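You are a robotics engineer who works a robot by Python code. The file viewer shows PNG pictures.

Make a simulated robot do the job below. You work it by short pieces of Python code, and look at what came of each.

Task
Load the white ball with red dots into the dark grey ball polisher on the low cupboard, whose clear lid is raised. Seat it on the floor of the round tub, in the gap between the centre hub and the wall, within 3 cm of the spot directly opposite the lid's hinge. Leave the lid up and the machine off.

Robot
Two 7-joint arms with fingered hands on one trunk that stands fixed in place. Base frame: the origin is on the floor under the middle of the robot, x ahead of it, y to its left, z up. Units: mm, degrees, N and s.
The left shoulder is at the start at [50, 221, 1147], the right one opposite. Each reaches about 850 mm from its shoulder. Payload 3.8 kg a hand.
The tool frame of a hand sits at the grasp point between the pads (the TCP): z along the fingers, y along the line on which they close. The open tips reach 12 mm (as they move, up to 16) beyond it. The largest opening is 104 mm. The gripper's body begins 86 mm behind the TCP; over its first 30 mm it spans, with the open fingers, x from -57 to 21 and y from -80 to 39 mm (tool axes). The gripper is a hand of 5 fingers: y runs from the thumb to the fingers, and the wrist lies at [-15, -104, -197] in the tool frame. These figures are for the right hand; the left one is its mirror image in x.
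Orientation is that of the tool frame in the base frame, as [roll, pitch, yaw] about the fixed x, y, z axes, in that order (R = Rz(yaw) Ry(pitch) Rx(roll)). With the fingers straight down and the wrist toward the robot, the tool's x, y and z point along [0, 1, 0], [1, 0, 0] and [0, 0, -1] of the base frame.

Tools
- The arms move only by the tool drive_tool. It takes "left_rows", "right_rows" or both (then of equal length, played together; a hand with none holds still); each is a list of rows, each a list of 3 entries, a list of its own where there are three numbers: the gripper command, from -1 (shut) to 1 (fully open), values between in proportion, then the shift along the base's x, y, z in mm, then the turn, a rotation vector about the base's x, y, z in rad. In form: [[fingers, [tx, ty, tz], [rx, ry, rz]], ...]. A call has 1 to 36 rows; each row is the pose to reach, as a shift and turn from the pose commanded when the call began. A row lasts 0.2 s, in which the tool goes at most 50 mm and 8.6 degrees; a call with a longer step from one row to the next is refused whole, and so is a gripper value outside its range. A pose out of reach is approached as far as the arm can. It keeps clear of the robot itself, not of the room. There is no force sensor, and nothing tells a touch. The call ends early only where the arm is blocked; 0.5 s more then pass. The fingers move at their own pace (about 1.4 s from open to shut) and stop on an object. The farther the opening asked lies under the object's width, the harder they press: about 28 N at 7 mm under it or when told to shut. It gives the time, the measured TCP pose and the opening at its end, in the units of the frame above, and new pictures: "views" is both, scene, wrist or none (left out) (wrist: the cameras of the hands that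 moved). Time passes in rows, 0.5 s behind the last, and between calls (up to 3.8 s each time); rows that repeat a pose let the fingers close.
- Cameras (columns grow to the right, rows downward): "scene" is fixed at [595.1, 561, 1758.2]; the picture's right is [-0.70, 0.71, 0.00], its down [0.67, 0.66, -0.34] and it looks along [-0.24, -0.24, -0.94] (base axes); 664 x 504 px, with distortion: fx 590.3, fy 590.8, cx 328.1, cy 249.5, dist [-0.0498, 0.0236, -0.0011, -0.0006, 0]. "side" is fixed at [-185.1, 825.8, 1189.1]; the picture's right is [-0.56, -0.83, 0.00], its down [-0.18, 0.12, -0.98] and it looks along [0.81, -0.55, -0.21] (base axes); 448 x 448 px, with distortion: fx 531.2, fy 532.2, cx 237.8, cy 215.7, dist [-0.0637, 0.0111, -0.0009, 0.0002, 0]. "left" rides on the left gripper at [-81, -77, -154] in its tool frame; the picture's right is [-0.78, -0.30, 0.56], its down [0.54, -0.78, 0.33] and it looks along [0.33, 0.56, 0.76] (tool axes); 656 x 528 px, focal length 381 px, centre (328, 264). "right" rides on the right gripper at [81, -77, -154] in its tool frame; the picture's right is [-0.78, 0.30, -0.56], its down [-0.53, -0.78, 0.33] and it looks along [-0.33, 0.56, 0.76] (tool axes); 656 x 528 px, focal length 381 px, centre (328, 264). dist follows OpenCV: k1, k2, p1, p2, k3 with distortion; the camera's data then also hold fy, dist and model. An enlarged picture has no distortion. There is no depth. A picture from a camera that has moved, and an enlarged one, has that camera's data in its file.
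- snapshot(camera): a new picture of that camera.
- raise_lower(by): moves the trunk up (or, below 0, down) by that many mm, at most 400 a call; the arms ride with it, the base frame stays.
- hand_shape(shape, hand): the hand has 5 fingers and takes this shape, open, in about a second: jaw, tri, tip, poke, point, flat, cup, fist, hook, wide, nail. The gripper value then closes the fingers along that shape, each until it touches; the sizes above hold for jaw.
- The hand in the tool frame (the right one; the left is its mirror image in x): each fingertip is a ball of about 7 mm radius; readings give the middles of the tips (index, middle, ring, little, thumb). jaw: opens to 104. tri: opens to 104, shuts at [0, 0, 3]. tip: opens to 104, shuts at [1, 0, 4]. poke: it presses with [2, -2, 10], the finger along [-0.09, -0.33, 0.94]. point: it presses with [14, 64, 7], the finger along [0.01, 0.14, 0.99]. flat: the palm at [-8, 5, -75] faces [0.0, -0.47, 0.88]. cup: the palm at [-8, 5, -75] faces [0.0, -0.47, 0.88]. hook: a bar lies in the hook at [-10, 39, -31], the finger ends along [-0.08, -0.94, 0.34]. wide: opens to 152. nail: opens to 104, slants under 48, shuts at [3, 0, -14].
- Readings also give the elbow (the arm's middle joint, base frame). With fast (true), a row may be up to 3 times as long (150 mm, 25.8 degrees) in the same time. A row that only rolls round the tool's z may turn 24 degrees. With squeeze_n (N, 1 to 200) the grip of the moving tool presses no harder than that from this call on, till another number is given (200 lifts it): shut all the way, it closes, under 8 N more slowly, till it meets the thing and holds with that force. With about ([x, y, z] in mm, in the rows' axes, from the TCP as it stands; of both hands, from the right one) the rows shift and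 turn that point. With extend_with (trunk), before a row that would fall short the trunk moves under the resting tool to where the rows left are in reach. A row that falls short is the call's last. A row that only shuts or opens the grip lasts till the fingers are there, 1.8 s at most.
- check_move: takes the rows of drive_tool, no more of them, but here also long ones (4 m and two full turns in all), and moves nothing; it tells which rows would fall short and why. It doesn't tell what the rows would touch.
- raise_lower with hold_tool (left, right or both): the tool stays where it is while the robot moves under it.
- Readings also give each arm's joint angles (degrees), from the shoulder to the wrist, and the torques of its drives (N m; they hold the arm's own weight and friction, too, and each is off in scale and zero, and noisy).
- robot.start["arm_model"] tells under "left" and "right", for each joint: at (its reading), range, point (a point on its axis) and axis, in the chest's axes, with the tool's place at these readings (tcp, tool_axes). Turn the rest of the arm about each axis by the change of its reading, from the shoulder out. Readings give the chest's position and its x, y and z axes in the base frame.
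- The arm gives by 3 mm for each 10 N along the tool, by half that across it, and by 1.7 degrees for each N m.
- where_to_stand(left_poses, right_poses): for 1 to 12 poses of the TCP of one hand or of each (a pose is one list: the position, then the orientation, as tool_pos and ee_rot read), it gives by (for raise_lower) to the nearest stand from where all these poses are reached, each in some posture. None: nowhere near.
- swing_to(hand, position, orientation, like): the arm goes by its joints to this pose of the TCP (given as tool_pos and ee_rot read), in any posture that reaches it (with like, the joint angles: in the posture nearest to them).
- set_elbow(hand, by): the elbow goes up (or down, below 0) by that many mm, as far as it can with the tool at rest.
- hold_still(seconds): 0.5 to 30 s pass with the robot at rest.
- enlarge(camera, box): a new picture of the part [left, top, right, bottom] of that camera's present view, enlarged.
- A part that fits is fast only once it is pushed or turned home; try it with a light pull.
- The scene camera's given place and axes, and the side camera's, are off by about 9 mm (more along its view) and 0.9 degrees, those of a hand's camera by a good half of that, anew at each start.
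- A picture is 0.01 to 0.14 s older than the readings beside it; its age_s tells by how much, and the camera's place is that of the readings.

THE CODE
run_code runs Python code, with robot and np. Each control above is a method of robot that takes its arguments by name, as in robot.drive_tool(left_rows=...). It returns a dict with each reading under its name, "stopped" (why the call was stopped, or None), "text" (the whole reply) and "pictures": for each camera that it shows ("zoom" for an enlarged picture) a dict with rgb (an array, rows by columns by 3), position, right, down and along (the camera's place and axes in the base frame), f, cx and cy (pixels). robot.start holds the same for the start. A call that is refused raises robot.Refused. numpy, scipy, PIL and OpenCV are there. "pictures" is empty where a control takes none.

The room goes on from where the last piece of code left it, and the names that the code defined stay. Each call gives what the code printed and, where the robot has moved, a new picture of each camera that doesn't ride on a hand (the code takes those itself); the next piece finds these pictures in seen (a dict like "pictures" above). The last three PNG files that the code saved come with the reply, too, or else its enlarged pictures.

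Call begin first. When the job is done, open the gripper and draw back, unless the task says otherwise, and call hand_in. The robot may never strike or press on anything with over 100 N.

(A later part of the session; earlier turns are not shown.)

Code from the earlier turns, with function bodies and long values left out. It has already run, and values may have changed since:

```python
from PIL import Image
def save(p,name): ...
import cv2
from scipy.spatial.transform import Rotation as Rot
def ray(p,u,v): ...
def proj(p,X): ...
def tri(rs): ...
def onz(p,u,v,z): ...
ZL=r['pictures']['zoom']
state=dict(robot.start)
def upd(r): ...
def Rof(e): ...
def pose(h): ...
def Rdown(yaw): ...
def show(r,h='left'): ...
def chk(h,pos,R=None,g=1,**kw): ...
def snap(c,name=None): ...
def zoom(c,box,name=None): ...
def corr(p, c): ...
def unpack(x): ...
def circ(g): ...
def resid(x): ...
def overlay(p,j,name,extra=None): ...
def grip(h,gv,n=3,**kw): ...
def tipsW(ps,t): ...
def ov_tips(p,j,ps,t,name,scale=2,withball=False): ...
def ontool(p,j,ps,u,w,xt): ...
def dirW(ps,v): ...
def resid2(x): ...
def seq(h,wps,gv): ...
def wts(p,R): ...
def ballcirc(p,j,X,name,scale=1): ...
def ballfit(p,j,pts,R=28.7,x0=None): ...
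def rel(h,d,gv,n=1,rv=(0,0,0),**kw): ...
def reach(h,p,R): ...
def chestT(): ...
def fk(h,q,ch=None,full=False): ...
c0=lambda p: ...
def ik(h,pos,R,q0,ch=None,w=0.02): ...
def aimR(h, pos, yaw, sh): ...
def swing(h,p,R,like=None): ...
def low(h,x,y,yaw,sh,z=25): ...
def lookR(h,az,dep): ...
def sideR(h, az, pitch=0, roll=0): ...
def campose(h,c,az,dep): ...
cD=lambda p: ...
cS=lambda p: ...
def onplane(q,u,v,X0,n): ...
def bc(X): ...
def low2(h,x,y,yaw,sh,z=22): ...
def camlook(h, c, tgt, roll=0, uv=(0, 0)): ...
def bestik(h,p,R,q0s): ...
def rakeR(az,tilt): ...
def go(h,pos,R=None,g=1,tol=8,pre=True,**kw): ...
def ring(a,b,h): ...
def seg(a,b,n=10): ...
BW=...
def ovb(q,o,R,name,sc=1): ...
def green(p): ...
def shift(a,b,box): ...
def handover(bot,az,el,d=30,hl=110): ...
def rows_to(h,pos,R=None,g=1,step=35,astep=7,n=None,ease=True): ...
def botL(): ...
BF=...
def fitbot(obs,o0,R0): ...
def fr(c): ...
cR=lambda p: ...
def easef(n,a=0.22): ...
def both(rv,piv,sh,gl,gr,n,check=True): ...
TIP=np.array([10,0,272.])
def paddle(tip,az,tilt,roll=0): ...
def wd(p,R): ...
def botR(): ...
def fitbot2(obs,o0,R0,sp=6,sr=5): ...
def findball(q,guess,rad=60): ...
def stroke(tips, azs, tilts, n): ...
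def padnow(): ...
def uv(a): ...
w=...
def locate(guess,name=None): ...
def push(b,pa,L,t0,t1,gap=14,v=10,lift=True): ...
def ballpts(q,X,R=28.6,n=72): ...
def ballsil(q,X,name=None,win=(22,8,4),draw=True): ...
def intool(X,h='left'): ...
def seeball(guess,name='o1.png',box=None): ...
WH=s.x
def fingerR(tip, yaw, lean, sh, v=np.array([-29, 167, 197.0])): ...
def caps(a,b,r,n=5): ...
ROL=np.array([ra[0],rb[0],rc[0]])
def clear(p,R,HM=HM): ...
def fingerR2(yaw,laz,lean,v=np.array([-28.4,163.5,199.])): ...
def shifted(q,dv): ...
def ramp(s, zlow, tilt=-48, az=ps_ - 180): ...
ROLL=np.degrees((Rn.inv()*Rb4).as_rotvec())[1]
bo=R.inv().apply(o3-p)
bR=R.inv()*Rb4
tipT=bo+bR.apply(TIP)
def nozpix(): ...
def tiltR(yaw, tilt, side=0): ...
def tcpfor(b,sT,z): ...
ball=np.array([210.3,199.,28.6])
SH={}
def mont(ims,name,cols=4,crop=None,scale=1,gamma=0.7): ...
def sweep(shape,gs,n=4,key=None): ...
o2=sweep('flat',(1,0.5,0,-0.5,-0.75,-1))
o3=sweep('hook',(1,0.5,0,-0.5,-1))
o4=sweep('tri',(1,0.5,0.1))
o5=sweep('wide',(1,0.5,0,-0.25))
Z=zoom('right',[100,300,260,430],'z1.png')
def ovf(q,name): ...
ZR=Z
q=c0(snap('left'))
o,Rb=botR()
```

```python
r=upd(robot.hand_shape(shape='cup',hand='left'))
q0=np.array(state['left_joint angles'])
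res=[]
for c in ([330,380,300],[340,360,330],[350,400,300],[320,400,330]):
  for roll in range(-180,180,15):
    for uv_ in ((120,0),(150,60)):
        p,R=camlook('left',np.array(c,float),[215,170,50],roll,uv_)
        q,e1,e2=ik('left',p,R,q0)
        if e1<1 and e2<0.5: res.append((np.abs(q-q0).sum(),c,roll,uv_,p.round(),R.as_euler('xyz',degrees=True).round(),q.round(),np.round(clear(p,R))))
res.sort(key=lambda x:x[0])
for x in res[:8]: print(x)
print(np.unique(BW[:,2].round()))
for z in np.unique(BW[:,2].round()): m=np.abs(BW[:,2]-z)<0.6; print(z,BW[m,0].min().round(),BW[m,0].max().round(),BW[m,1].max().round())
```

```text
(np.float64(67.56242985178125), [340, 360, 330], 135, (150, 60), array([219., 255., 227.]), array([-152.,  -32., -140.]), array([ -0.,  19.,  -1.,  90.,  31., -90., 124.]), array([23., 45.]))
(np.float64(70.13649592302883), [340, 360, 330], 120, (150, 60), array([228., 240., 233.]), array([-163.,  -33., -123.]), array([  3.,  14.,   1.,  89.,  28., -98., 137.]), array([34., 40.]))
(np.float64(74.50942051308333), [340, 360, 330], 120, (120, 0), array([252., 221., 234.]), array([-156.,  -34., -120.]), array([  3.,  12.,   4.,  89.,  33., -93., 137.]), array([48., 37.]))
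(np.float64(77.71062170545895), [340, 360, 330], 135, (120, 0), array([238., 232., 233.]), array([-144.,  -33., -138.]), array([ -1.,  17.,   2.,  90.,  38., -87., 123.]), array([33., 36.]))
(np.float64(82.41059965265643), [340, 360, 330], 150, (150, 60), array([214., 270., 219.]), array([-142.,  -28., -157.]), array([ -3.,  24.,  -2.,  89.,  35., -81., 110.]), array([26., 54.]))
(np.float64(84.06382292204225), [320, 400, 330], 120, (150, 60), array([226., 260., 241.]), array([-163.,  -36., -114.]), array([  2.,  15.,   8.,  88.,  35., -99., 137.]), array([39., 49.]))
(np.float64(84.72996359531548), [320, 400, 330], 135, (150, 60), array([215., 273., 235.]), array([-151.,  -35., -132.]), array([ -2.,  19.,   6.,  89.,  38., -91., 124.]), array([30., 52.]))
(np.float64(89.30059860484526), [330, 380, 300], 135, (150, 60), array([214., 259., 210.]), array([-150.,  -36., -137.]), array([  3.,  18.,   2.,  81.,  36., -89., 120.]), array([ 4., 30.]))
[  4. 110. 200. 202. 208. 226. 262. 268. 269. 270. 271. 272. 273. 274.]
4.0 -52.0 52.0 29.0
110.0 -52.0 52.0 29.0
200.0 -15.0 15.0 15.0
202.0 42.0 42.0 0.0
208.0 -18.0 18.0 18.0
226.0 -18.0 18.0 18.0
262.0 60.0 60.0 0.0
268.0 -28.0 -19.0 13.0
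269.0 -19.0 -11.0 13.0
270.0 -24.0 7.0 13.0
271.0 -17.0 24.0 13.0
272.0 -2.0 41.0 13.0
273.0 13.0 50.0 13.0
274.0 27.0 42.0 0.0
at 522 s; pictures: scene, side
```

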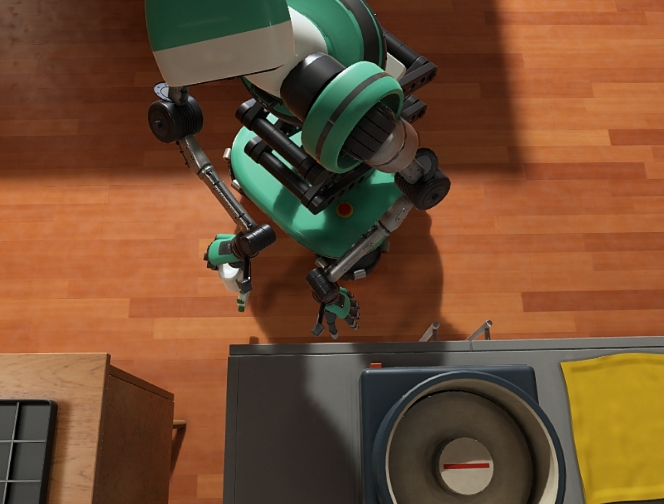

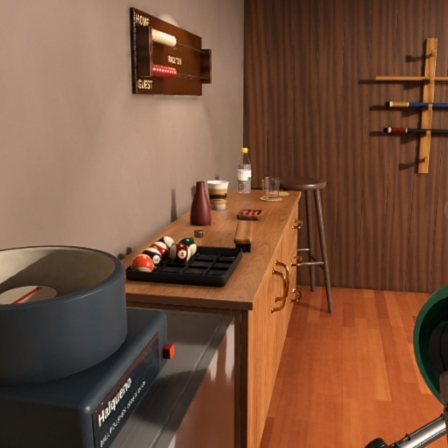

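```python
r=upd(robot.hand_shape(shape='jaw',hand='left')); r=grip('left',-0.6,2)
res=[]
for c in ([370,440,280],[360,440,300],[380,420,290]):
  for roll in range(90,200,15):
    for uv_ in ((100,0),(130,40)):
        p,R=camlook('left',np.array(c,float),[215,170,50],roll,uv_)
        q,e1,e2=ik('left',p,R,q0)
        if e1<1 and e2<0.5 and q[3]>30 and min(clear(p,R))>35: res.append((np.abs(q-q0).sum(),c,roll,uv_,p,R,q.round(),np.round(clear(p,R))))
res.sort(key=lambda x:x[0])
for x in res[:4]: print(x[:5],x[6:])
pv,Rv=res[0][4:6]
go('left',pv,Rv,g=-0.6,step=25)
q=c0(snap('left')); Image.fromarray(np.clip(255*(q['rgb']/255.)**0.6,0,255).astype(np.uint8)).save('o2.png'); qv=q
u,v=proj(q,[215,150,70])[0]; print(u,v)
Z=zoom('left',[int(u-150),int(v-120),int(u+150),int(v+120)]); Image.fromarray(np.clip(255*(Z['rgb']/255.)**0.6,0,255).astype(np.uint8)).save('o1.png')
print(ballsil(c0(Z),ball))
```

```text
grip -0.6 gap 19.1 [[-5.9, 17.1, 3.6], [10.9, 16.3, 3.4], [26.7, 18.8, -0.1], [43.1, 22.0, -12.0], [0.4, -18.6, 2.7]] None
(np.float64(131.43365499342957), [360, 440, 300], 120, (130, 40), array([262.02, 290.76, 234.17])) (array([  15.,   18.,    9.,   70.,   40., -103.,  127.]), array([56., 79.]))
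(np.float64(133.41107797093906), [360, 440, 300], 120, (100, 0), array([282.34, 280.27, 231.73])) (array([  15.,   16.,   12.,   71.,   43., -100.,  128.]), array([61., 77.]))
(np.float64(134.83907405202928), [380, 420, 290], 120, (130, 40), array([268.61, 279.76, 225.73])) (array([  18.,   17.,    6.,   67.,   37., -103.,  124.]), array([54., 75.]))
(np.float64(136.92672350271863), [380, 420, 290], 120, (100, 0), array([287.89, 267.45, 223.29])) (array([  18.,   16.,    8.,   67.,   40., -100.,  125.]), array([62., 73.]))
stopped None | pos [263.1, 292.5, 233.8] rot [-160.9, -44.3, -116.0] gap 19.5 
  joints [14.5, 19.2, 8.0, 70.5, 41.6, -102.4, 127.7] elbow [102.8, 321.6, 598.8] 
  torq [2.99, 7.05, 2.36, 4.08, 0.36, -0.81, 0.02]
435.71974399455735 322.0357779781342
(array([213.32, 196.95,  30.56]), 64)
at 528 s; pictures: scene, side, o2.png, o1.png
```

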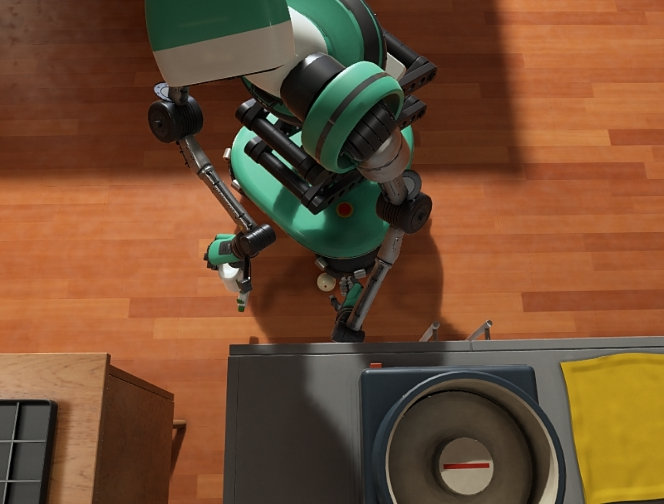

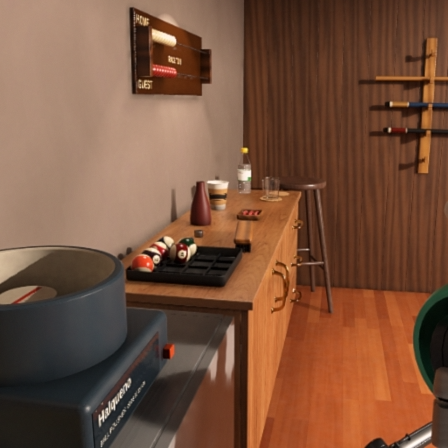

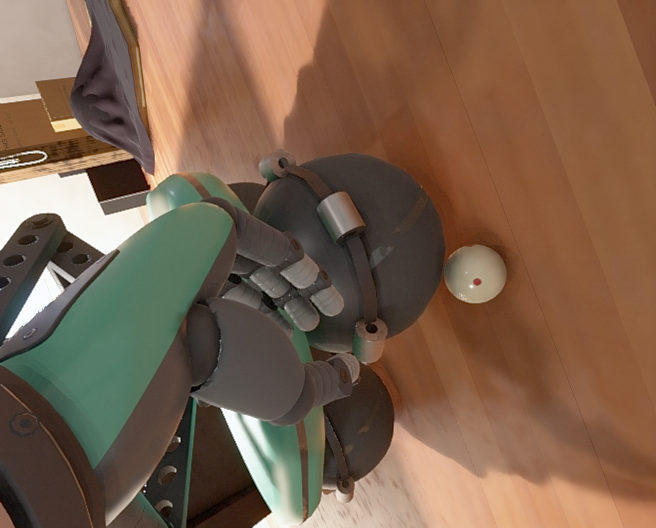

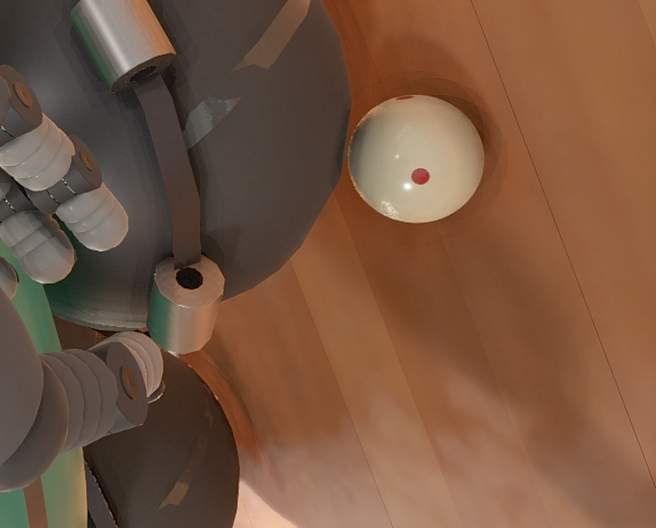

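```python
ball=np.array([212.,198.,28.6])
def cue(N,az,tilt,roll=0):
    Rb=Rot.from_euler('z',az-90,degrees=True)*Rot.from_euler('y',-tilt,degrees=True)*Rdown(0)*Rot.from_euler('y',roll,degrees=True)
    R=Rb*bR.inv(); return np.array(N,float)-R.apply(bo+bR.apply(BF['noz'])),R
def bclear(p,R):
    W=p+R.apply(bo+bR.apply(np.r_[BW,[[-40,0,250]],[BF['noz']]]))
    return round((np.linalg.norm(W[:,None]-ROL[None],axis=2)-21).min(),1),round((np.linalg.norm(W-WH[:3],axis=1)-WH[3]).min(),1),round(W[:,2].min(),1)
AZ=68; qr0=np.array(state['right_joint angles'])
for s in (-60,-45,-28,0,20,40):
    N=ball+uv(AZ)*s; N[2]=27; p,R=cue(N,AZ,-45); q,e1,e2=ik('right',p,R,qr0); print(s,p.round(),q.round(),round(e1,1),bclear(p,R))
N0=ball-uv(AZ)*50+uv(AZ-90)*35; N0[2]=35
go('right',*cue(N0+uv(AZ-90)*45+[0,0,25],AZ,-45),g=-1,step=25,astep=6)
go('right',*cue(N0,AZ,-45),g=-1,step=15)
o,Rb=botR(); Nn=o+Rb.apply(BF['noz'])
q=c0(snap('left')); u,v=proj(q,(Nn+ball)/2)[0]; ZL=zoom('left',[int(u-90),int(v-72),int(u+90),int(v+72)]); ovf(c0(ZL),'o1.png')
q=cR(snap('right')); u,v=proj(q,(Nn+ball)/2)[0]; ZR=zoom('right',[int(u-90),int(v-72),int(u+90),int(v+72)]); ovf(cR(ZR),'o2.png')
print(Nn, ballsil(c0(ZL),ball), ballsil(cR(ZR),ball))
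```

```text
-60 [330.  34. 193.] [ 53.   8. -81.  58.  40. -61.  78.] 0.0 (np.float64(84.6), np.float64(4.9), np.float64(9.1))
-45 [336.  48. 193.] [ 54.   5. -80.  54.  40. -61.  77.] 0.0 (np.float64(77.0), np.float64(3.8), np.float64(9.1))
-28 [342.  63. 193.] [ 54.   1. -78.  50.  39. -61.  75.] 0.0 (np.float64(70.0), np.float64(3.8), np.float64(9.1))
0 [353.  89. 193.] [ 55.  -7. -76.  39.  39. -59.  72.] 0.0 (np.float64(61.9), np.float64(3.9), np.float64(9.1))
20 [360. 108. 193.] [ 56. -14. -73.  28.  38. -57.  69.] 0.0 (np.float64(58.9), np.float64(4.0), np.float64(9.1))
40 [368. 126. 193.] [ 61. -20. -88.  18.  54. -51.  69.] 3.4 (np.float64(56.7), np.float64(4.2), np.float64(9.1))
stopped None | pos [406.6, 12.5, 228.3] rot [-133.3, 1.0, 70.7] gap 42.1 
  joints [62.0, 9.9, -80.3, 58.1, 48.3, -63.9, 72.1] elbow [311.3, -245.0, 623.7] 
  torq [11.29, -4.37, 4.34, 6.61, 0.85, -0.04, 0.07]
stopped None | pos [376.9, 29.1, 203.0] rot [-133.7, 1.1, 70.0] gap 43.1 
  joints [58.5, 6.7, -81.5, 54.5, 44.5, -60.5, 75.2] elbow [296.1, -226.6, 612.1] 
  torq [0.24, -8.07, -0.77, 7.15, 2.96, -1.5, -0.21]
Traceback (most recent call last):
  File "code132", line 13, in <module>
    go('right',*cue(N0,AZ,-45),g=-1,step=15)
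    ~~^^^^^^^^^^^^^^^^^^^^^^^^^^^^^^^^^^^^^^
  File "code55", line 10, in go
    if r['stopped'] or e>tol: raise RuntimeError(f'missed by {e:.1f} {r["stopped"]}')
                              ^^^^^^^^^^^^^^^^^^^^^^^^^^^^^^^^^^^^^^^^^^^^^^^^^^^^^^^
RuntimeError: missed by 10.7 None
at 532 s; pictures: scene, side
```

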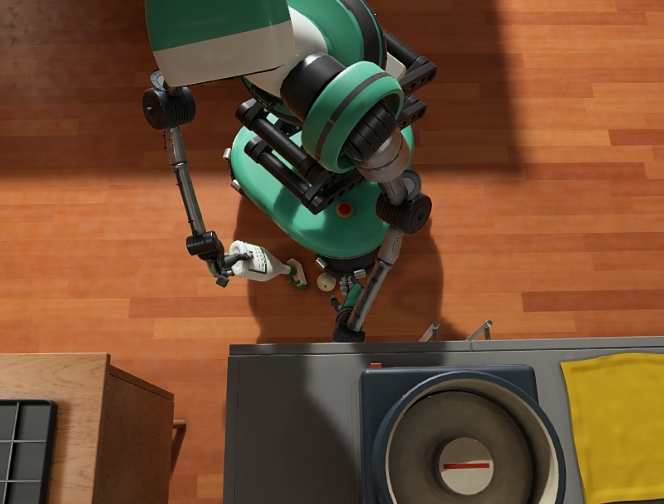

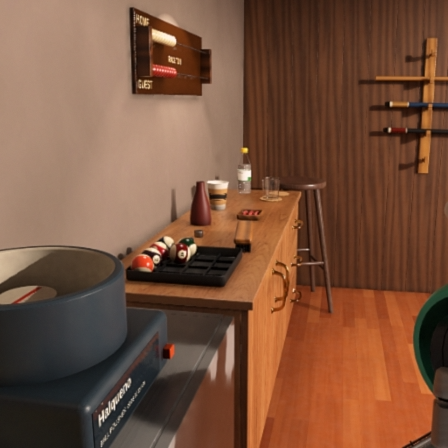

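```python
qa=c0(snap('left')); qb=cR(snap('right'))
ovf(qa,'o1.png'); ovf(qb,'o2.png')
pc,Rc=pose('right'); oc,Rbc=botR(); tq1=np.array(state['right_joint torques'])
for k in ('noz','sf','sb','trig'): print(k,oc+Rbc.apply(BF[k]))
print('cmd',cue(N0,AZ,-45)[0])
go('right',*cue(N0+uv(AZ-90)*45+[0,0,25],AZ,-45),g=-1,step=20)
tq2=np.array(state['right_joint torques'])
q=cR(snap('right')); ovf(q,'o3.png')
```

```text
noz [240.72 138.05  33.24]
sf [225.63 124.85  23.84]
sb [203.1   62.4   26.66]
trig [272.01 105.49  75.68]
cmd [366.43  29.8  201.17]
stopped None | pos [398.6, 14.4, 225.3] rot [-131.2, 1.6, 70.7] gap 43.0 
  joints [61.9, 8.8, -80.7, 55.8, 50.6, -64.0, 70.7] elbow [308.8, -237.2, 623.5] 
  torq [11.29, -5.0, 4.3, 5.59, 0.98, -0.28, -0.05]
Traceback (most recent call last):
  File "code133", line 6, in <module>
    go('right',*cue(N0+uv(AZ-90)*45+[0,0,25],AZ,-45),g=-1,step=20)
    ~~^^^^^^^^^^^^^^^^^^^^^^^^^^^^^^^^^^^^^^^^^^^^^^^^^^^^^^^^^^^^
  File "code55", line 10, in go
    if r['stopped'] or e>tol: raise RuntimeError(f'missed by {e:.1f} {r["stopped"]}')
                              ^^^^^^^^^^^^^^^^^^^^^^^^^^^^^^^^^^^^^^^^^^^^^^^^^^^^^^^
RuntimeError: missed by 9.7 None
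at 533 s; pictures: scene, side, o1.png, o2.png
```

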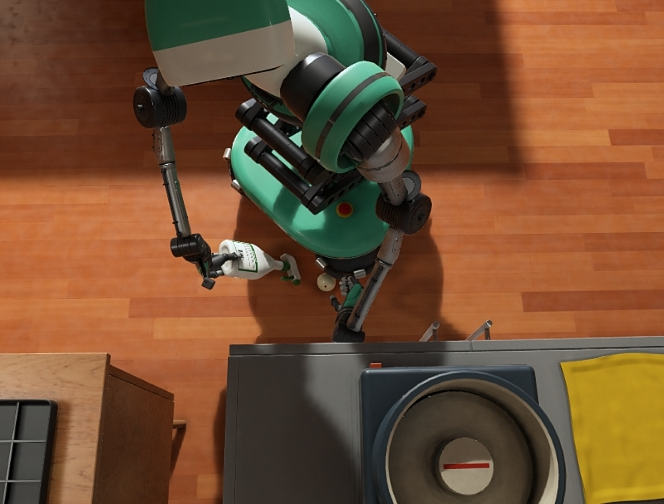

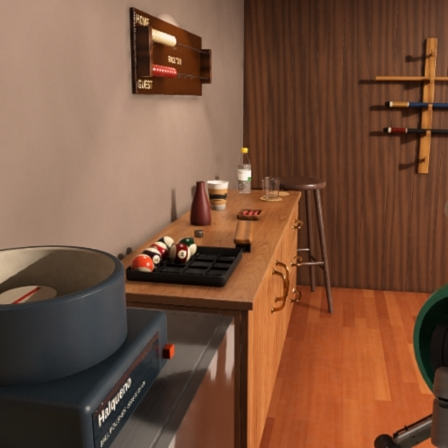

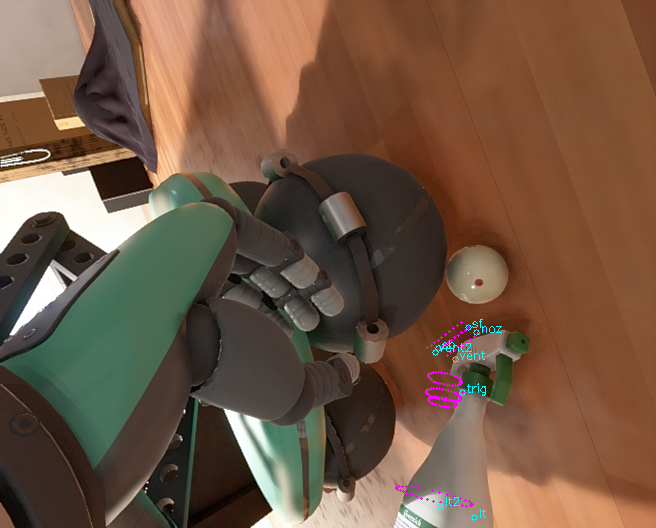

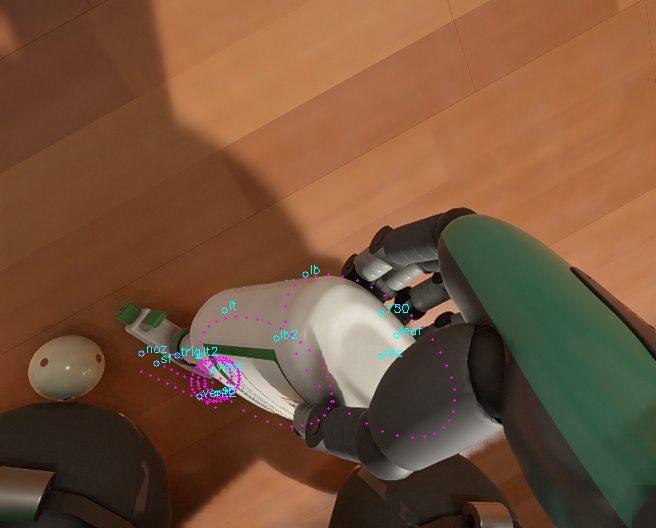

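```python
qa2=c0(snap('left')); qb2=cR(snap('right')); ps2=pose('right')
go('right',*paddle([380,60,110],-30,8),g=-1,step=25,astep=7,tol=15)
print(state['right_fingertips'])
for nm,q in (('o1.png',qa),('o2.png',qb)):
    im=np.clip(255*(q['rgb']/255.)**0.7,0,255).astype(np.uint8)
    box=(400,290,564,422) if nm=='o1.png' else (90,270,254,402)
    Image.fromarray(cv2.resize(im[box[1]:box[3],box[0]:box[2]],None,fx=5,fy=5,interpolation=cv2.INTER_CUBIC)).save(nm)
q=cR(snap('right')); ovf(q,'o3.png')
```

```text
stopped None | pos [353.7, 77.5, 356.3] rot [175.6, 2.5, 60.4] gap 42.1 
  joints [60.3, -0.8, -102.7, 88.0, -2.1, -110.7, 125.2] elbow [291.4, -187.2, 613.8] 
  torq [7.98, -8.54, 4.14, 6.41, -1.4, -0.9, 0.08]
[[5.5, 31.5, 5.0], [-10.8, 30.9, 3.9], [-27.1, 29.8, -0.2], [-42.3, 26.6, -11.2], [-1.2, -34.7, 2.5]]
at 535 s; pictures: scene, side, o1.png, o2.png, o3.png
```

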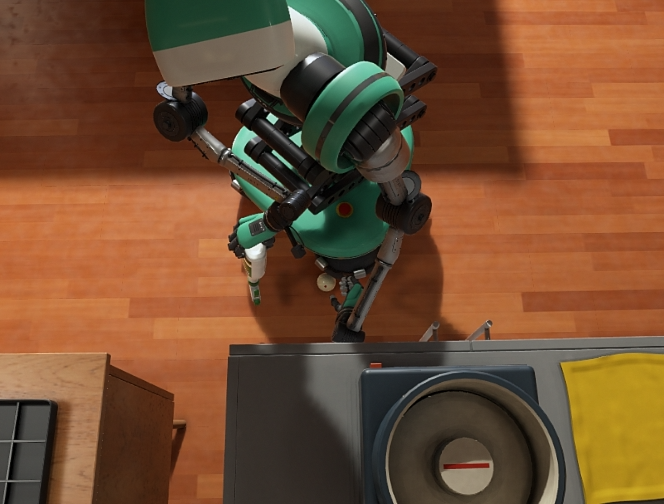

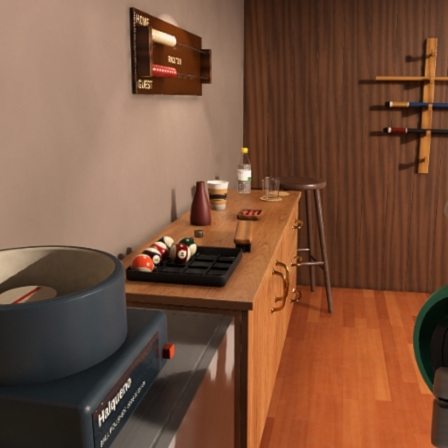

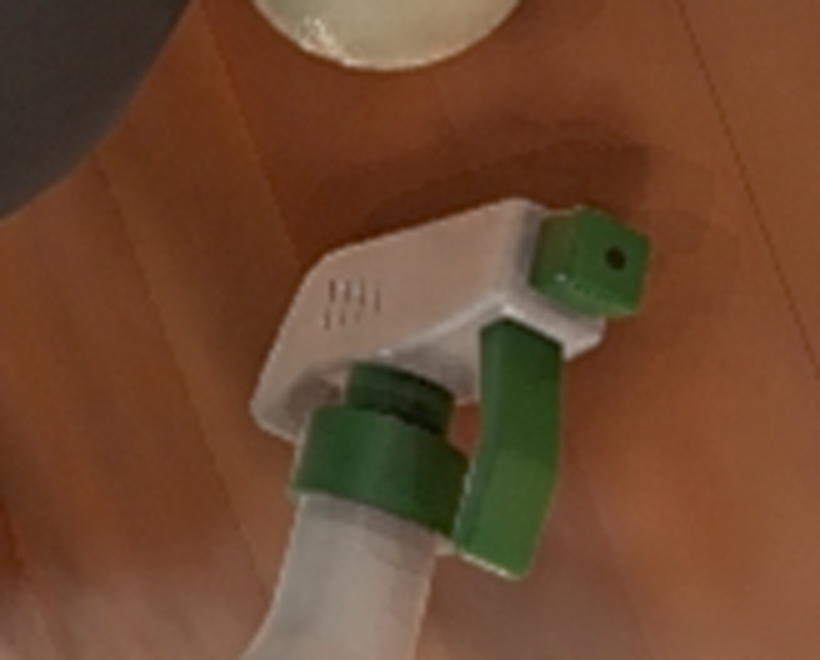

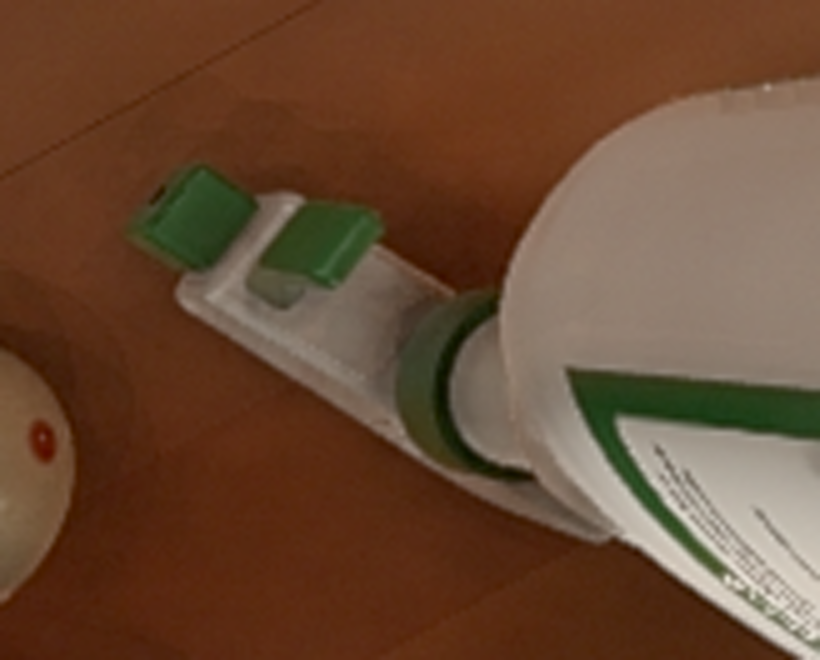

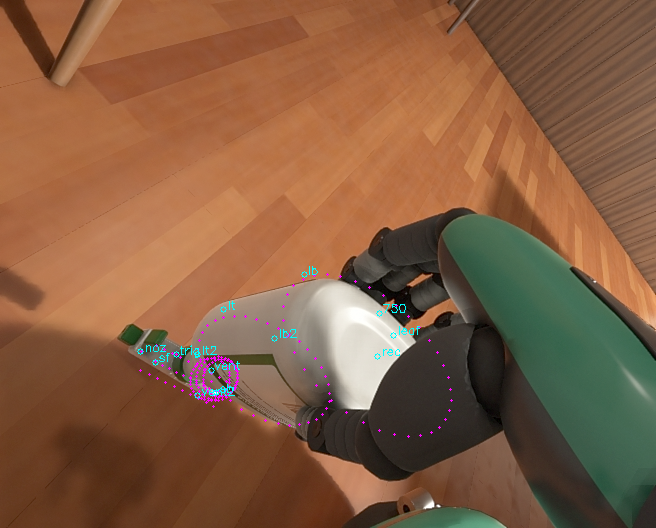

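```python
L=lambda u,v:(400+(u+.5)/5-.5,290+(v+.5)/5-.5); Rr_=lambda u,v:(90+(u+.5)/5-.5,270+(v+.5)/5-.5)
Xn=tri([ray(qa,*L(615,259)),ray(qb,*Rr_(158,195))]); Xt=tri([ray(qa,*L(490,562)),ray(qb,*Rr_(355,250))]); print(Xn,Xt)
obs=[(qa,'noz',*L(615,259),1),(qb,'noz',*Rr_(158,195),1),(qa,'trig',*L(490,562),1.5),(qb,'trig',*Rr_(355,250),1.5),(qa,'vent2',*L(352,298),2)]
o1,R1=fitbot2(obs,oc,Rbc,sp=6,sr=15)
print('in tool',Rc.inv().apply(o1-pc),(Rc.inv()*R1).as_rotvec(degrees=True))
W=o1+R1.apply(BW); print('lowest',W[np.argmin(W[:,2])])
for k in ('noz','sf','sb','trig'): print(k,o1+R1.apply(BF[k]))
# force from torque change
def jac(h,q):
    p,Rm=fk(h,q); J=np.zeros((6,7))
    for i in range(7):
        d=np.array(q,float); d[i]+=0.1; p2,R2=fk(h,d); J[:3,i]=(p2-p)/np.radians(0.1)/1000; J[3:,i]=Rot.from_matrix(R2@Rm.T).as_rotvec()/np.radians(0.1)
    return J
J=jac('right',[58.5,6.7,-81.5,54.5,44.5,-60.5,75.2]); w=np.linalg.lstsq(J.T,-(tq1-tq2),rcond=None)[0]; print('wrench on tool',w)
```

```text
(array([279.13, 162.3 ,  26.5 ]), [1.7, 1.7]) (array([299.42, 123.87,  68.95]), [1.9, 1.9])
res [1.8 1.6 1.2 1.5 0.4 0.7 0.7]
in tool [-15.95  -5.99 -20.64] [-7.95 11.7   2.16]
lowest [242.2   84.12   2.95]
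noz [278.74 162.32  25.89]
sf [263.42 151.64  13.98]
sb [233.13  92.62  10.29]
trig [300.16 124.04  69.68]
Traceback (most recent call last):
  File "code135", line 14, in <module>
    J=jac('right',[58.5,6.7,-81.5,54.5,44.5,-60.5,75.2]); w=np.linalg.lstsq(J.T,-(tq1-tq2),rcond=None)[0]; print('wrench on tool',w)
                                                                                      ^^^
NameError: name 'tq2' is not defined
at 535 s; pictures: none, as the robot has not moved
```

```python
bo=np.array([-15.5,-4.,-21.]); bR=Rot.from_rotvec([-3.5,10.5,2],degrees=True); tipT=bo+bR.apply(TIP)
p,R=paddle([335,95,35],-35,0); print(p, ik('right',p,R,np.array(state['right_joint angles'])))
go('right',p,R,g=-1,step=22,astep=6,tol=12)
def look2(P,w=70):
    global ZL,ZR
    h=int(w*0.8)
    q=c0(snap('left')); u,v=proj(q,P)[0]; u=np.clip(u,w,656-w); v=np.clip(v,h,528-h); ZL=c0(zoom('left',[int(u-w),int(v-h),int(u+w),int(v+h)])); ovf(ZL,'o1.png')
    q=cR(snap('right')); u,v=proj(q,P)[0]; u=np.clip(u,w,656-w); v=np.clip(v,h,528-h); ZR=cR(zoom('right',[int(u-w),int(v-h),int(u+w),int(v+h)])); ovf(ZR,'o2.png')
o,Rb=botR(); look2(o+Rb.apply([15,0,240])); qb=cR(snap('right')); ovf(qb,'o3.png')
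```

```text
[337.63  94.99 283.33] (array([ 55.  ,  -9.85, -98.76,  64.76,   4.46, -99.39, 122.14]), np.float64(0.0055019181520759766), np.float64(0.0016820781953336857))
stopped None | pos [336.0, 95.4, 283.9] rot [-176.3, 10.5, 57.4] gap 42.4 
  joints [49.6, -9.5, -92.2, 64.6, -4.3, -99.5, 117.6] elbow [243.2, -143.1, 603.2] 
  torq [6.74, -10.29, 1.72, 7.24, -1.02, -1.09, 0.1]
at 537 s; pictures: scene, side, o1.png, o2.png, o3.png
```

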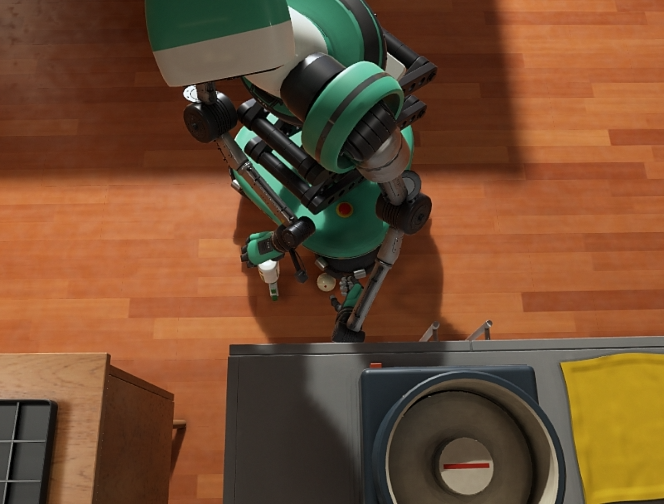

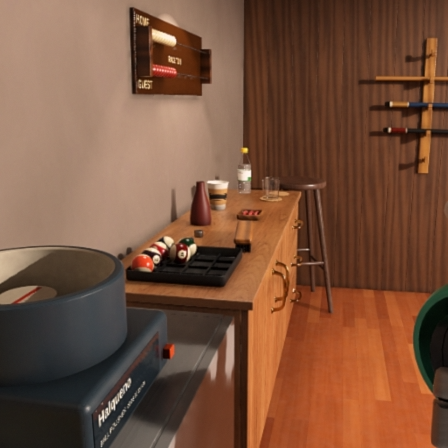

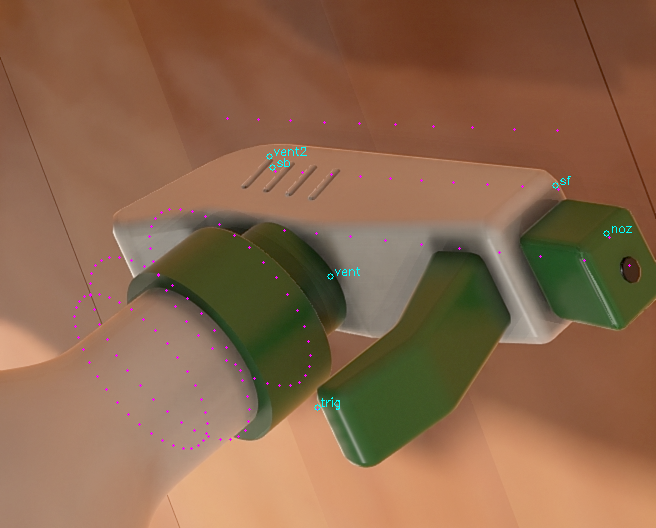

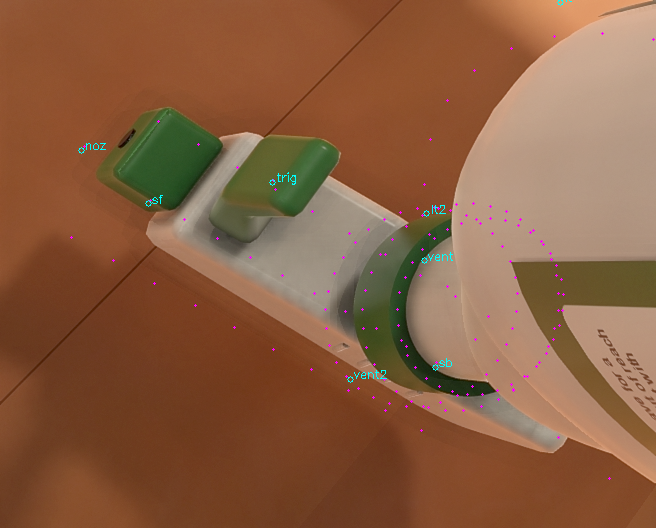

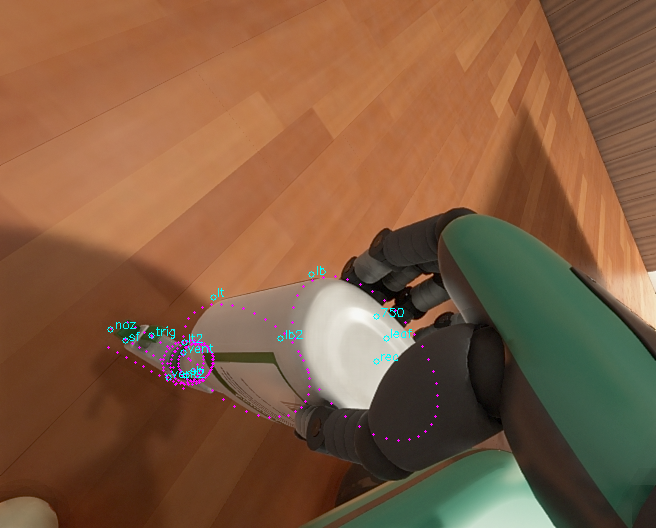

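```python
def refit(obs,sp=5,sr=8):
    global bo,bR,tipT
    o,Rb=botR(); o1,R1=fitbot2(obs,o,Rb,sp=sp,sr=sr); p,R=pose('right')
    bo=R.inv().apply(o1-p); bR=R.inv()*R1; tipT=bo+bR.apply(TIP); print('bo',bo,'bR',bR.as_rotvec(degrees=True),'tip',padnow())
print(tri([ray(ZL,630,268),ray(ZR,126,137)]),tri([ray(ZL,342,432),ray(ZR,314,184)]))
refit([(ZL,'noz',630,268,1),(ZR,'noz',126,137,1),(ZL,'trig',342,432,1),(ZR,'trig',314,184,1),(ZL,'vent2',291,180,1.5)])
ovf(ZL,'o1.png'); ovf(ZR,'o2.png'); ovf(qb,'o3.png')
def jac(h,q):
    p,Rm=fk(h,q); J=np.zeros((6,7))
    for i in range(7):
        d=np.array(q,float); d[i]+=0.1; p2,R2=fk(h,d); J[:3,i]=(p2-p)/np.radians(0.1)/1000; J[3:,i]=Rot.from_matrix(R2@Rm.T).as_rotvec()/np.radians(0.1)
    return J
go('right',*paddle([335,95,12],-35,0,-2),g=-1,step=10)
print(padnow()); T0=np.array(state['right_joint torques']); z0=pose('right')[0][2]
for i in range(1,6):
    r=rel('right',[0,0,-3],-1,1); T=np.array(r['right_joint torques']); J=jac('right',r['right_joint angles'])
    F=np.linalg.lstsq(J[:3].T,-(T-T0),rcond=None)[0]; print(i,'lag',round(pose('right')[0][2]-(z0-3*i),1),'F',F.round(1),'tip',padnow()[0])
    if F[2]>7: break
```

```text
(array([365.37, 127.54,  40.66]), [1.8, 1.8]) (array([353.41, 112.58,  99.26]), [2.6, 2.6])
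res [1.9 1.7 2.3 3.  0.5 1.5 0.3]
bo [-19.21  -4.49 -14.75] bR [-5.7  10.31  1.63] tip (array([337.95,  85.26,  30.32]), np.float64(-34.366581317761224), np.float64(2.183260311790113))
stopped None | pos [347.8, 105.9, 263.4] rot [-174.3, 12.3, 57.2] gap 42.4 
  joints [50.0, -14.6, -90.1, 53.7, -2.4, -94.1, 115.4] elbow [244.0, -117.9, 609.0] 
  torq [7.05, -11.11, 1.5, 7.02, -0.96, -1.11, 0.06]
(array([338.04,  93.79,  10.09]), np.float64(-34.92179766681748), np.float64(0.2846625412750867))
stopped None | pos [347.3, 105.4, 261.7] rot [-174.3, 12.3, 57.2] gap 42.4 
  joints [49.9, -15.1, -90.2, 52.4, -2.6, -93.3, 115.5] elbow [243.3, -116.0, 613.8] 
  torq [6.62, -12.2, 1.67, 6.37, -0.95, -0.94, 0.07]
1 lag 1.3 F [ 0.2 -1.3  1.2] tip [337.54  93.29   8.39]
stopped None | pos [346.5, 104.6, 258.8] rot [-174.3, 12.3, 57.2] gap 42.4 
  joints [49.8, -15.5, -90.2, 51.3, -2.7, -92.6, 115.6] elbow [240.1, -116.8, 611.6] 
  torq [6.82, -12.41, 1.28, 6.67, -0.95, -0.95, 0.03]
2 lag 1.4 F [ 0.3 -1.4  0.4] tip [336.74  92.49   5.49]
stopped None | pos [346.9, 104.8, 254.2] rot [-174.3, 12.3, 57.2] gap 42.4 
  joints [49.7, -16.0, -90.2, 50.0, -2.7, -91.8, 115.6] elbow [243.4, -110.8, 610.4] 
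  torq [6.62, -12.49, 1.63, 6.9, -0.95, -0.93, 0.08]
3 lag -0.2 F [ 0.5 -1.4  0.1] tip [337.14  92.69   0.89]
stopped None | pos [346.7, 105.1, 251.1] rot [-174.3, 12.3, 57.2] gap 42.4 
  joints [49.6, -16.3, -90.2, 49.0, -2.8, -91.2, 115.7] elbow [241.5, -110.4, 612.3] 
  torq [6.84, -12.44, 1.31, 6.83, -0.96, -0.98, 0.03]
4 lag -0.3 F [ 0.4 -1.2 -0.2] tip [336.94  92.99  -2.21]
stopped None | pos [346.9, 106.3, 248.4] rot [-174.5, 12.5, 57.2] gap 42.4 
  joints [49.4, -17.4, -90.2, 47.1, -3.0, -90.5, 115.8] elbow [239.7, -107.5, 614.4] 
  torq [4.92, -9.53, 1.14, 4.44, -0.4, 0.31, 0.04]
5 lag 0.0 F [-0.8 -3.  13.2] tip [337.39  92.97  -4.86]
at 542 s; pictures: scene, side, o1.png, o2.png, o3.png
```

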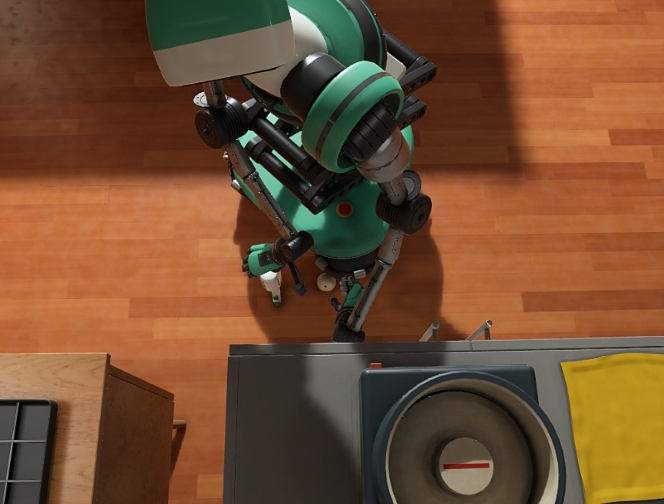

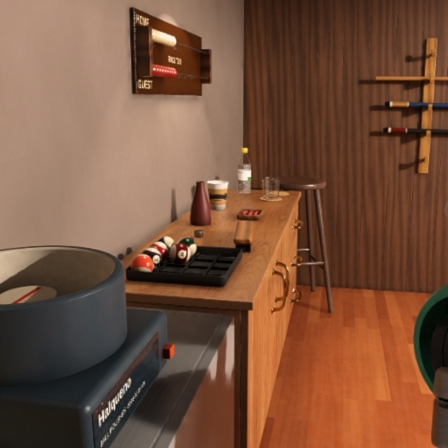

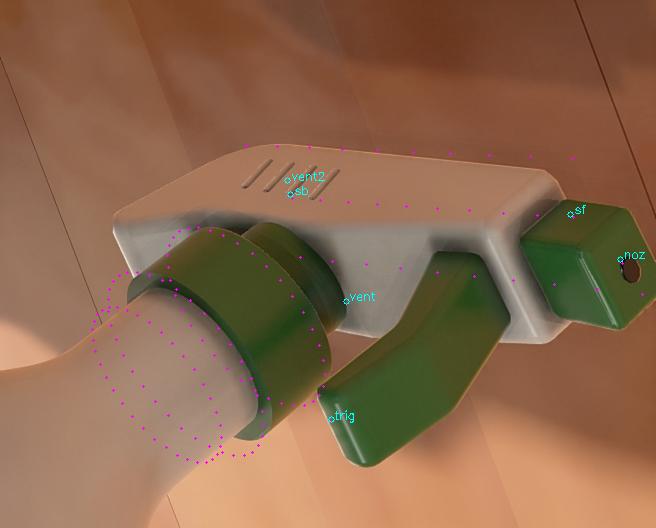

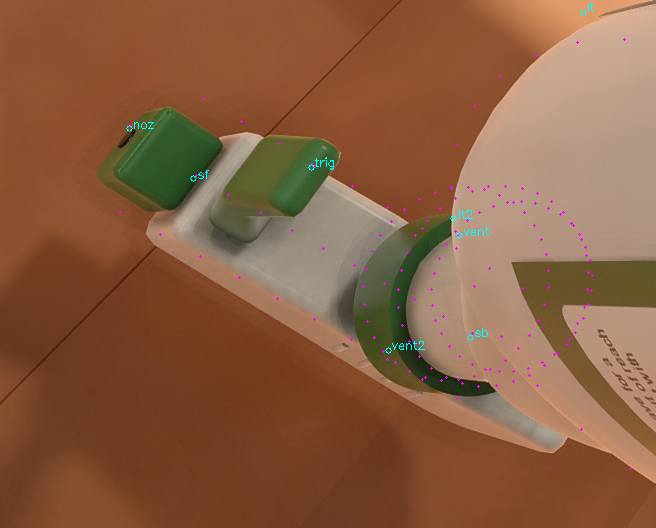

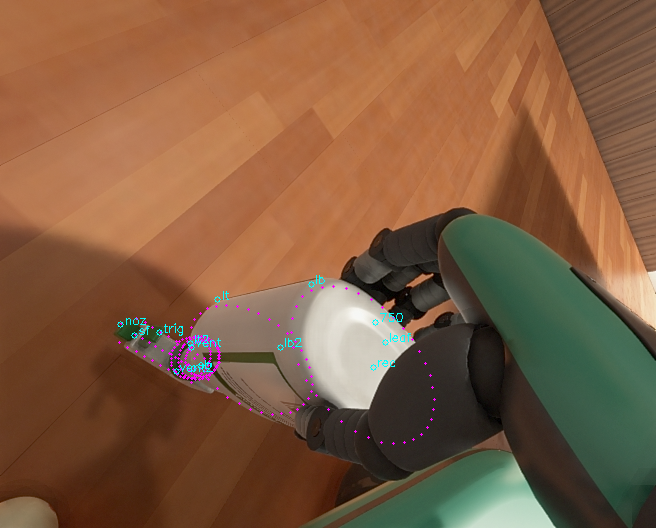

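```python
def force(h,T0):
    J=jac(h,state[h+'_joint angles']); return np.linalg.lstsq(J[:3].T,-(np.array(state[h+'_joint torques'])-T0),rcond=None)[0].round(1)
bo=bo+bR.apply([0,0,-5.5]); tipT=bo+bR.apply(TIP)
oF,RbF=botR(); print(oF,padnow())
r=grip('right',-1,2,squeeze_n=7); print(force('right',T0))
pA,RA=pose('right'); RB=RbF; pB=oF-RB.apply([-11,-1,-52])
from scipy.spatial.transform import Slerp
sl=Slerp([0,1],Rot.concatenate([RA,RB]))
for k in (0.25,0.5):
    go('right',pA*(1-k)+pB*k,sl(k),g=-1,step=4,astep=2,tol=12); F=force('right',T0); print(k,F,state['right_fingertips'])
    if F[2]>32: break
qb=cR(snap('right','o3.png')); q=snap('left','o2.png')
```

```text
[336.03  95.14 272.81] (array([337.48,  93.18,   0.64]), np.float64(-34.877552440035196), np.float64(0.4871937357856659))
grip -1 gap 49.1 [[5.5, 31.5, 5.0], [-10.3, 30.9, 4.4], [-26.7, 29.6, -0.6], [-43.2, 25.4, -12.5], [-0.4, -37.1, 2.9]] None
[ 0.3 -2.5 10.8]
stopped None | pos [346.5, 106.1, 245.9] rot [-175.5, 9.7, 56.6] gap 50.2 
  joints [48.6, -15.8, -91.2, 49.1, -4.9, -89.6, 118.7] elbow [234.8, -112.8, 607.6] 
  torq [4.22, -7.33, 0.8, 4.0, -0.45, 0.78, 0.19]
0.25 [-1.6 -3.3 19.1] [[5.9, 30.5, 3.8], [-11.0, 31.0, 3.2], [-27.9, 28.0, -0.3], [-43.2, 25.4, -12.5], [-2.2, -36.6, 3.5]]
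stopped None | pos [342.9, 102.8, 235.5] rot [-177.5, 7.5, 56.0] gap 49.8 
  joints [49.6, -16.6, -97.1, 46.2, -2.6, -87.3, 124.6] elbow [239.1, -109.0, 613.5] 
  torq [4.7, -7.94, 1.19, 3.9, -0.43, 0.55, 0.2]
0.5 [-1.8 -2.9 17.5] [[6.3, 29.1, 4.1], [-11.3, 30.9, 4.2], [-27.9, 28.0, -0.3], [-43.2, 25.4, -12.5], [-0.4, -37.0, 3.3]]
at 545 s; pictures: scene, side, o3.png, o2.png
```

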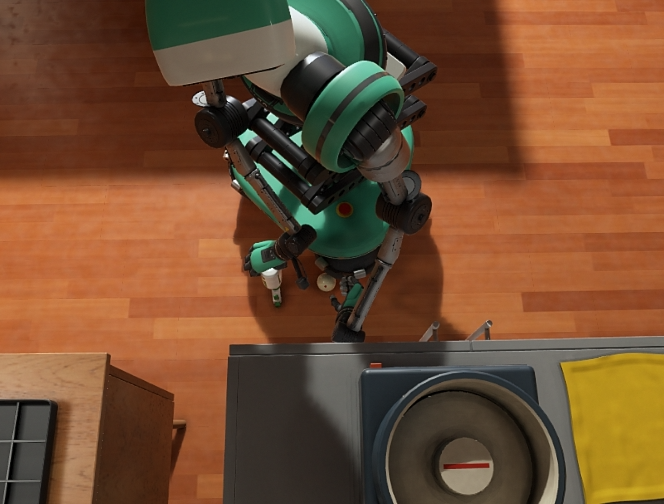

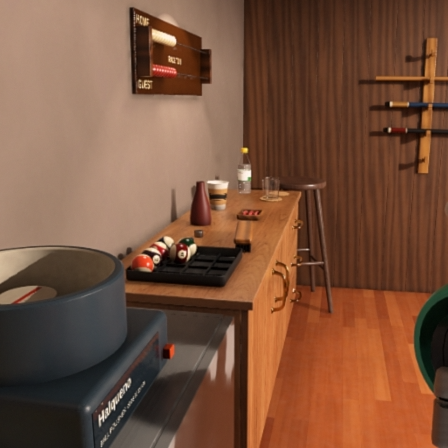

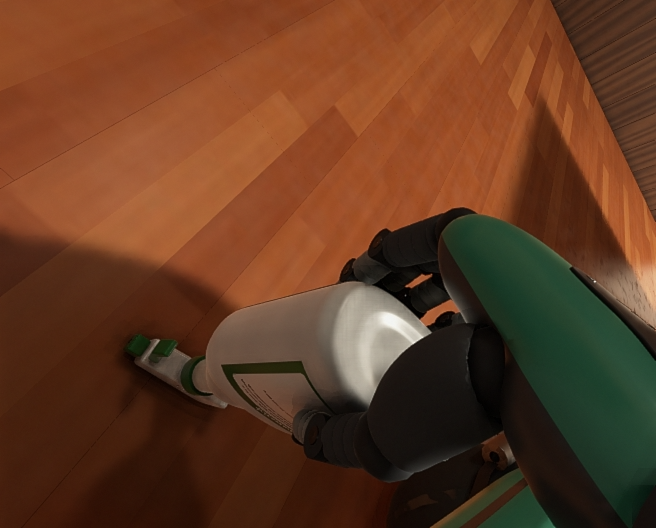

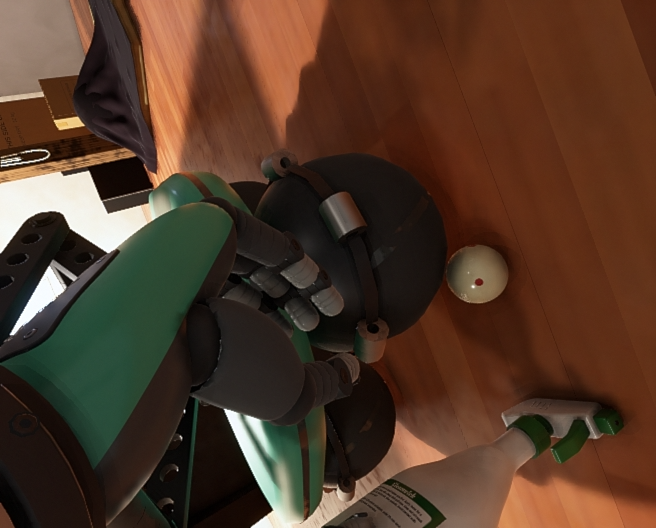

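```python
for k in (0.75,1.0):
    go('right',pA*(1-k)+pB*k,sl(k),g=-1,step=4,astep=2,tol=12); F=force('right',T0); print(k,F,state['right_fingertips'])
    if F[2]>27: break
else:
    for i in range(4):
        rel('right',[0,0,-3],-1,1); F=force('right',T0); print(i,F,state['right_fingertips'],pose('right')[1].inv().apply(oF-pose('right')[0]))
        if F[2]>25: break
r=grip('right',-1,2,squeeze_n=14); r=grip('right',-1,3,squeeze_n=200); print(force('right',T0))
p,R=pose('right'); bo=R.inv().apply(oF-p); bR=R.inv()*RbF; tipT=bo+bR.apply(TIP); print(bo,bR.as_rotvec(degrees=True))
rel('right',[0,0,28],-1,4); print(force('right',T0))
o,Rb=botR(); look2(o+Rb.apply([15,0,240])); qb=cR(snap('right')); ovf(qb,'o3.png')
```

```text
stopped None | pos [343.5, 104.2, 226.4] rot [-179.0, 5.0, 55.5] gap 49.0 
  joints [50.7, -17.4, -101.9, 43.8, -0.4, -85.1, 129.3] elbow [239.4, -105.6, 613.5] 
  torq [4.44, -6.87, 1.42, 2.9, -0.24, -0.01, 0.06]
0.75 [-1.5 -0.5 16.9] [[6.3, 29.1, 4.1], [-10.4, 30.0, 4.2], [-28.0, 28.6, -0.1], [-43.2, 25.4, -12.5], [1.4, -36.1, 3.0]]
stopped None | pos [342.7, 103.9, 221.4] rot [179.8, 1.6, 55.3] gap 48.9 
  joints [52.5, -17.1, -108.5, 44.4, 2.8, -84.0, 135.8] elbow [243.9, -104.0, 616.6] 
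  torq [2.4, -4.24, 0.58, 1.88, 0.34, -0.32, -0.03]
1.0 [ 0.3  2.2 20.5] [[6.8, 27.6, 4.0], [-10.4, 30.0, 4.2], [-28.5, 28.1, -0.1], [-42.1, 26.9, -12.4], [1.4, -36.1, 3.0]]
stopped None | pos [343.9, 103.8, 217.7] rot [179.7, 1.7, 55.0] gap 48.9 
  joints [52.1, -17.8, -108.5, 42.8, 2.7, -83.2, 135.7] elbow [241.6, -104.5, 617.0] 
  torq [3.21, -4.96, 0.68, 1.97, 0.21, -0.1, -0.03]
0 [-0.8  1.1 20.4] [[6.8, 27.6, 4.0], [-10.4, 30.0, 4.2], [-28.5, 28.1, -0.1], [-42.9, 25.9, -12.3], [0.5, -36.0, 2.5]] [-13.23  -1.19 -54.75]
stopped None | pos [343.8, 103.8, 217.6] rot [179.7, 1.7, 55.0] gap 48.9 
  joints [52.1, -17.8, -108.5, 42.8, 2.7, -83.2, 135.8] elbow [241.6, -104.5, 617.0] 
  torq [2.09, -4.19, 0.34, 1.68, 0.3, -0.16, -0.02]
1 [ 0.4  1.9 21.7] [[6.8, 27.6, 4.0], [-10.4, 30.0, 4.2], [-28.5, 28.1, -0.1], [-42.9, 25.9, -12.3], [0.5, -36.0, 2.5]] [-13.18  -1.11 -54.85]
stopped None | pos [343.7, 103.6, 217.2] rot [179.7, 1.7, 55.2] gap 48.9 
  joints [52.1, -17.7, -108.5, 42.8, 2.7, -83.1, 135.8] elbow [241.6, -104.5, 617.0] 
  torq [2.4, -4.82, 0.77, 1.33, 0.39, -0.26, -0.08]
2 [ 0.1  1.8 20.7] [[6.8, 27.6, 4.0], [-10.4, 30.0, 4.2], [-28.5, 28.1, -0.1], [-42.9, 25.9, -12.3], [0.5, -36.0, 2.5]] [-12.97  -1.18 -55.26]
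stopped None | pos [343.7, 103.6, 217.2] rot [179.7, 1.6, 55.1] gap 48.9 
  joints [52.1, -17.7, -108.5, 42.8, 2.7, -83.1, 135.8] elbow [241.6, -104.5, 617.0] 
  torq [2.52, -4.83, 0.55, 1.6, 0.38, -0.31, -0.07]
3 [ 0.2  2.  20. ] [[6.8, 27.6, 4.0], [-10.4, 30.0, 4.2], [-28.5, 28.1, -0.1], [-42.9, 25.9, -12.3], [0.5, -36.0, 2.5]] [-12.87  -1.16 -55.28]
grip -1 gap 47.0 [[6.8, 27.6, 4.0], [-10.4, 30.0, 4.2], [-27.2, 29.0, 0.4], [-42.0, 26.1, -12.4], [0.6, -35.0, 3.3]] None
grip -1 gap 42.0 [[4.9, 27.5, 3.5], [-10.2, 29.8, 4.4], [-27.8, 28.5, 0.0], [-42.0, 26.1, -12.4], [1.2, -34.1, 3.2]] None
[-0.3  1.5 21.6]
[-13.1   -1.15 -55.29] [-0.38 -0.77  0.09]
stopped None | pos [343.6, 98.3, 239.6] rot [179.5, 1.6, 55.4] gap 40.3 
  joints [51.8, -12.4, -103.5, 53.9, -2.1, -89.2, 133.2] elbow [245.5, -131.7, 604.4] 
  torq [4.35, -11.45, 2.12, 6.09, -0.64, -1.28, 0.04]
[2.8 0.1 1.7]
at 552 s; pictures: scene, side, o1.png, o2.png, o3.png
```

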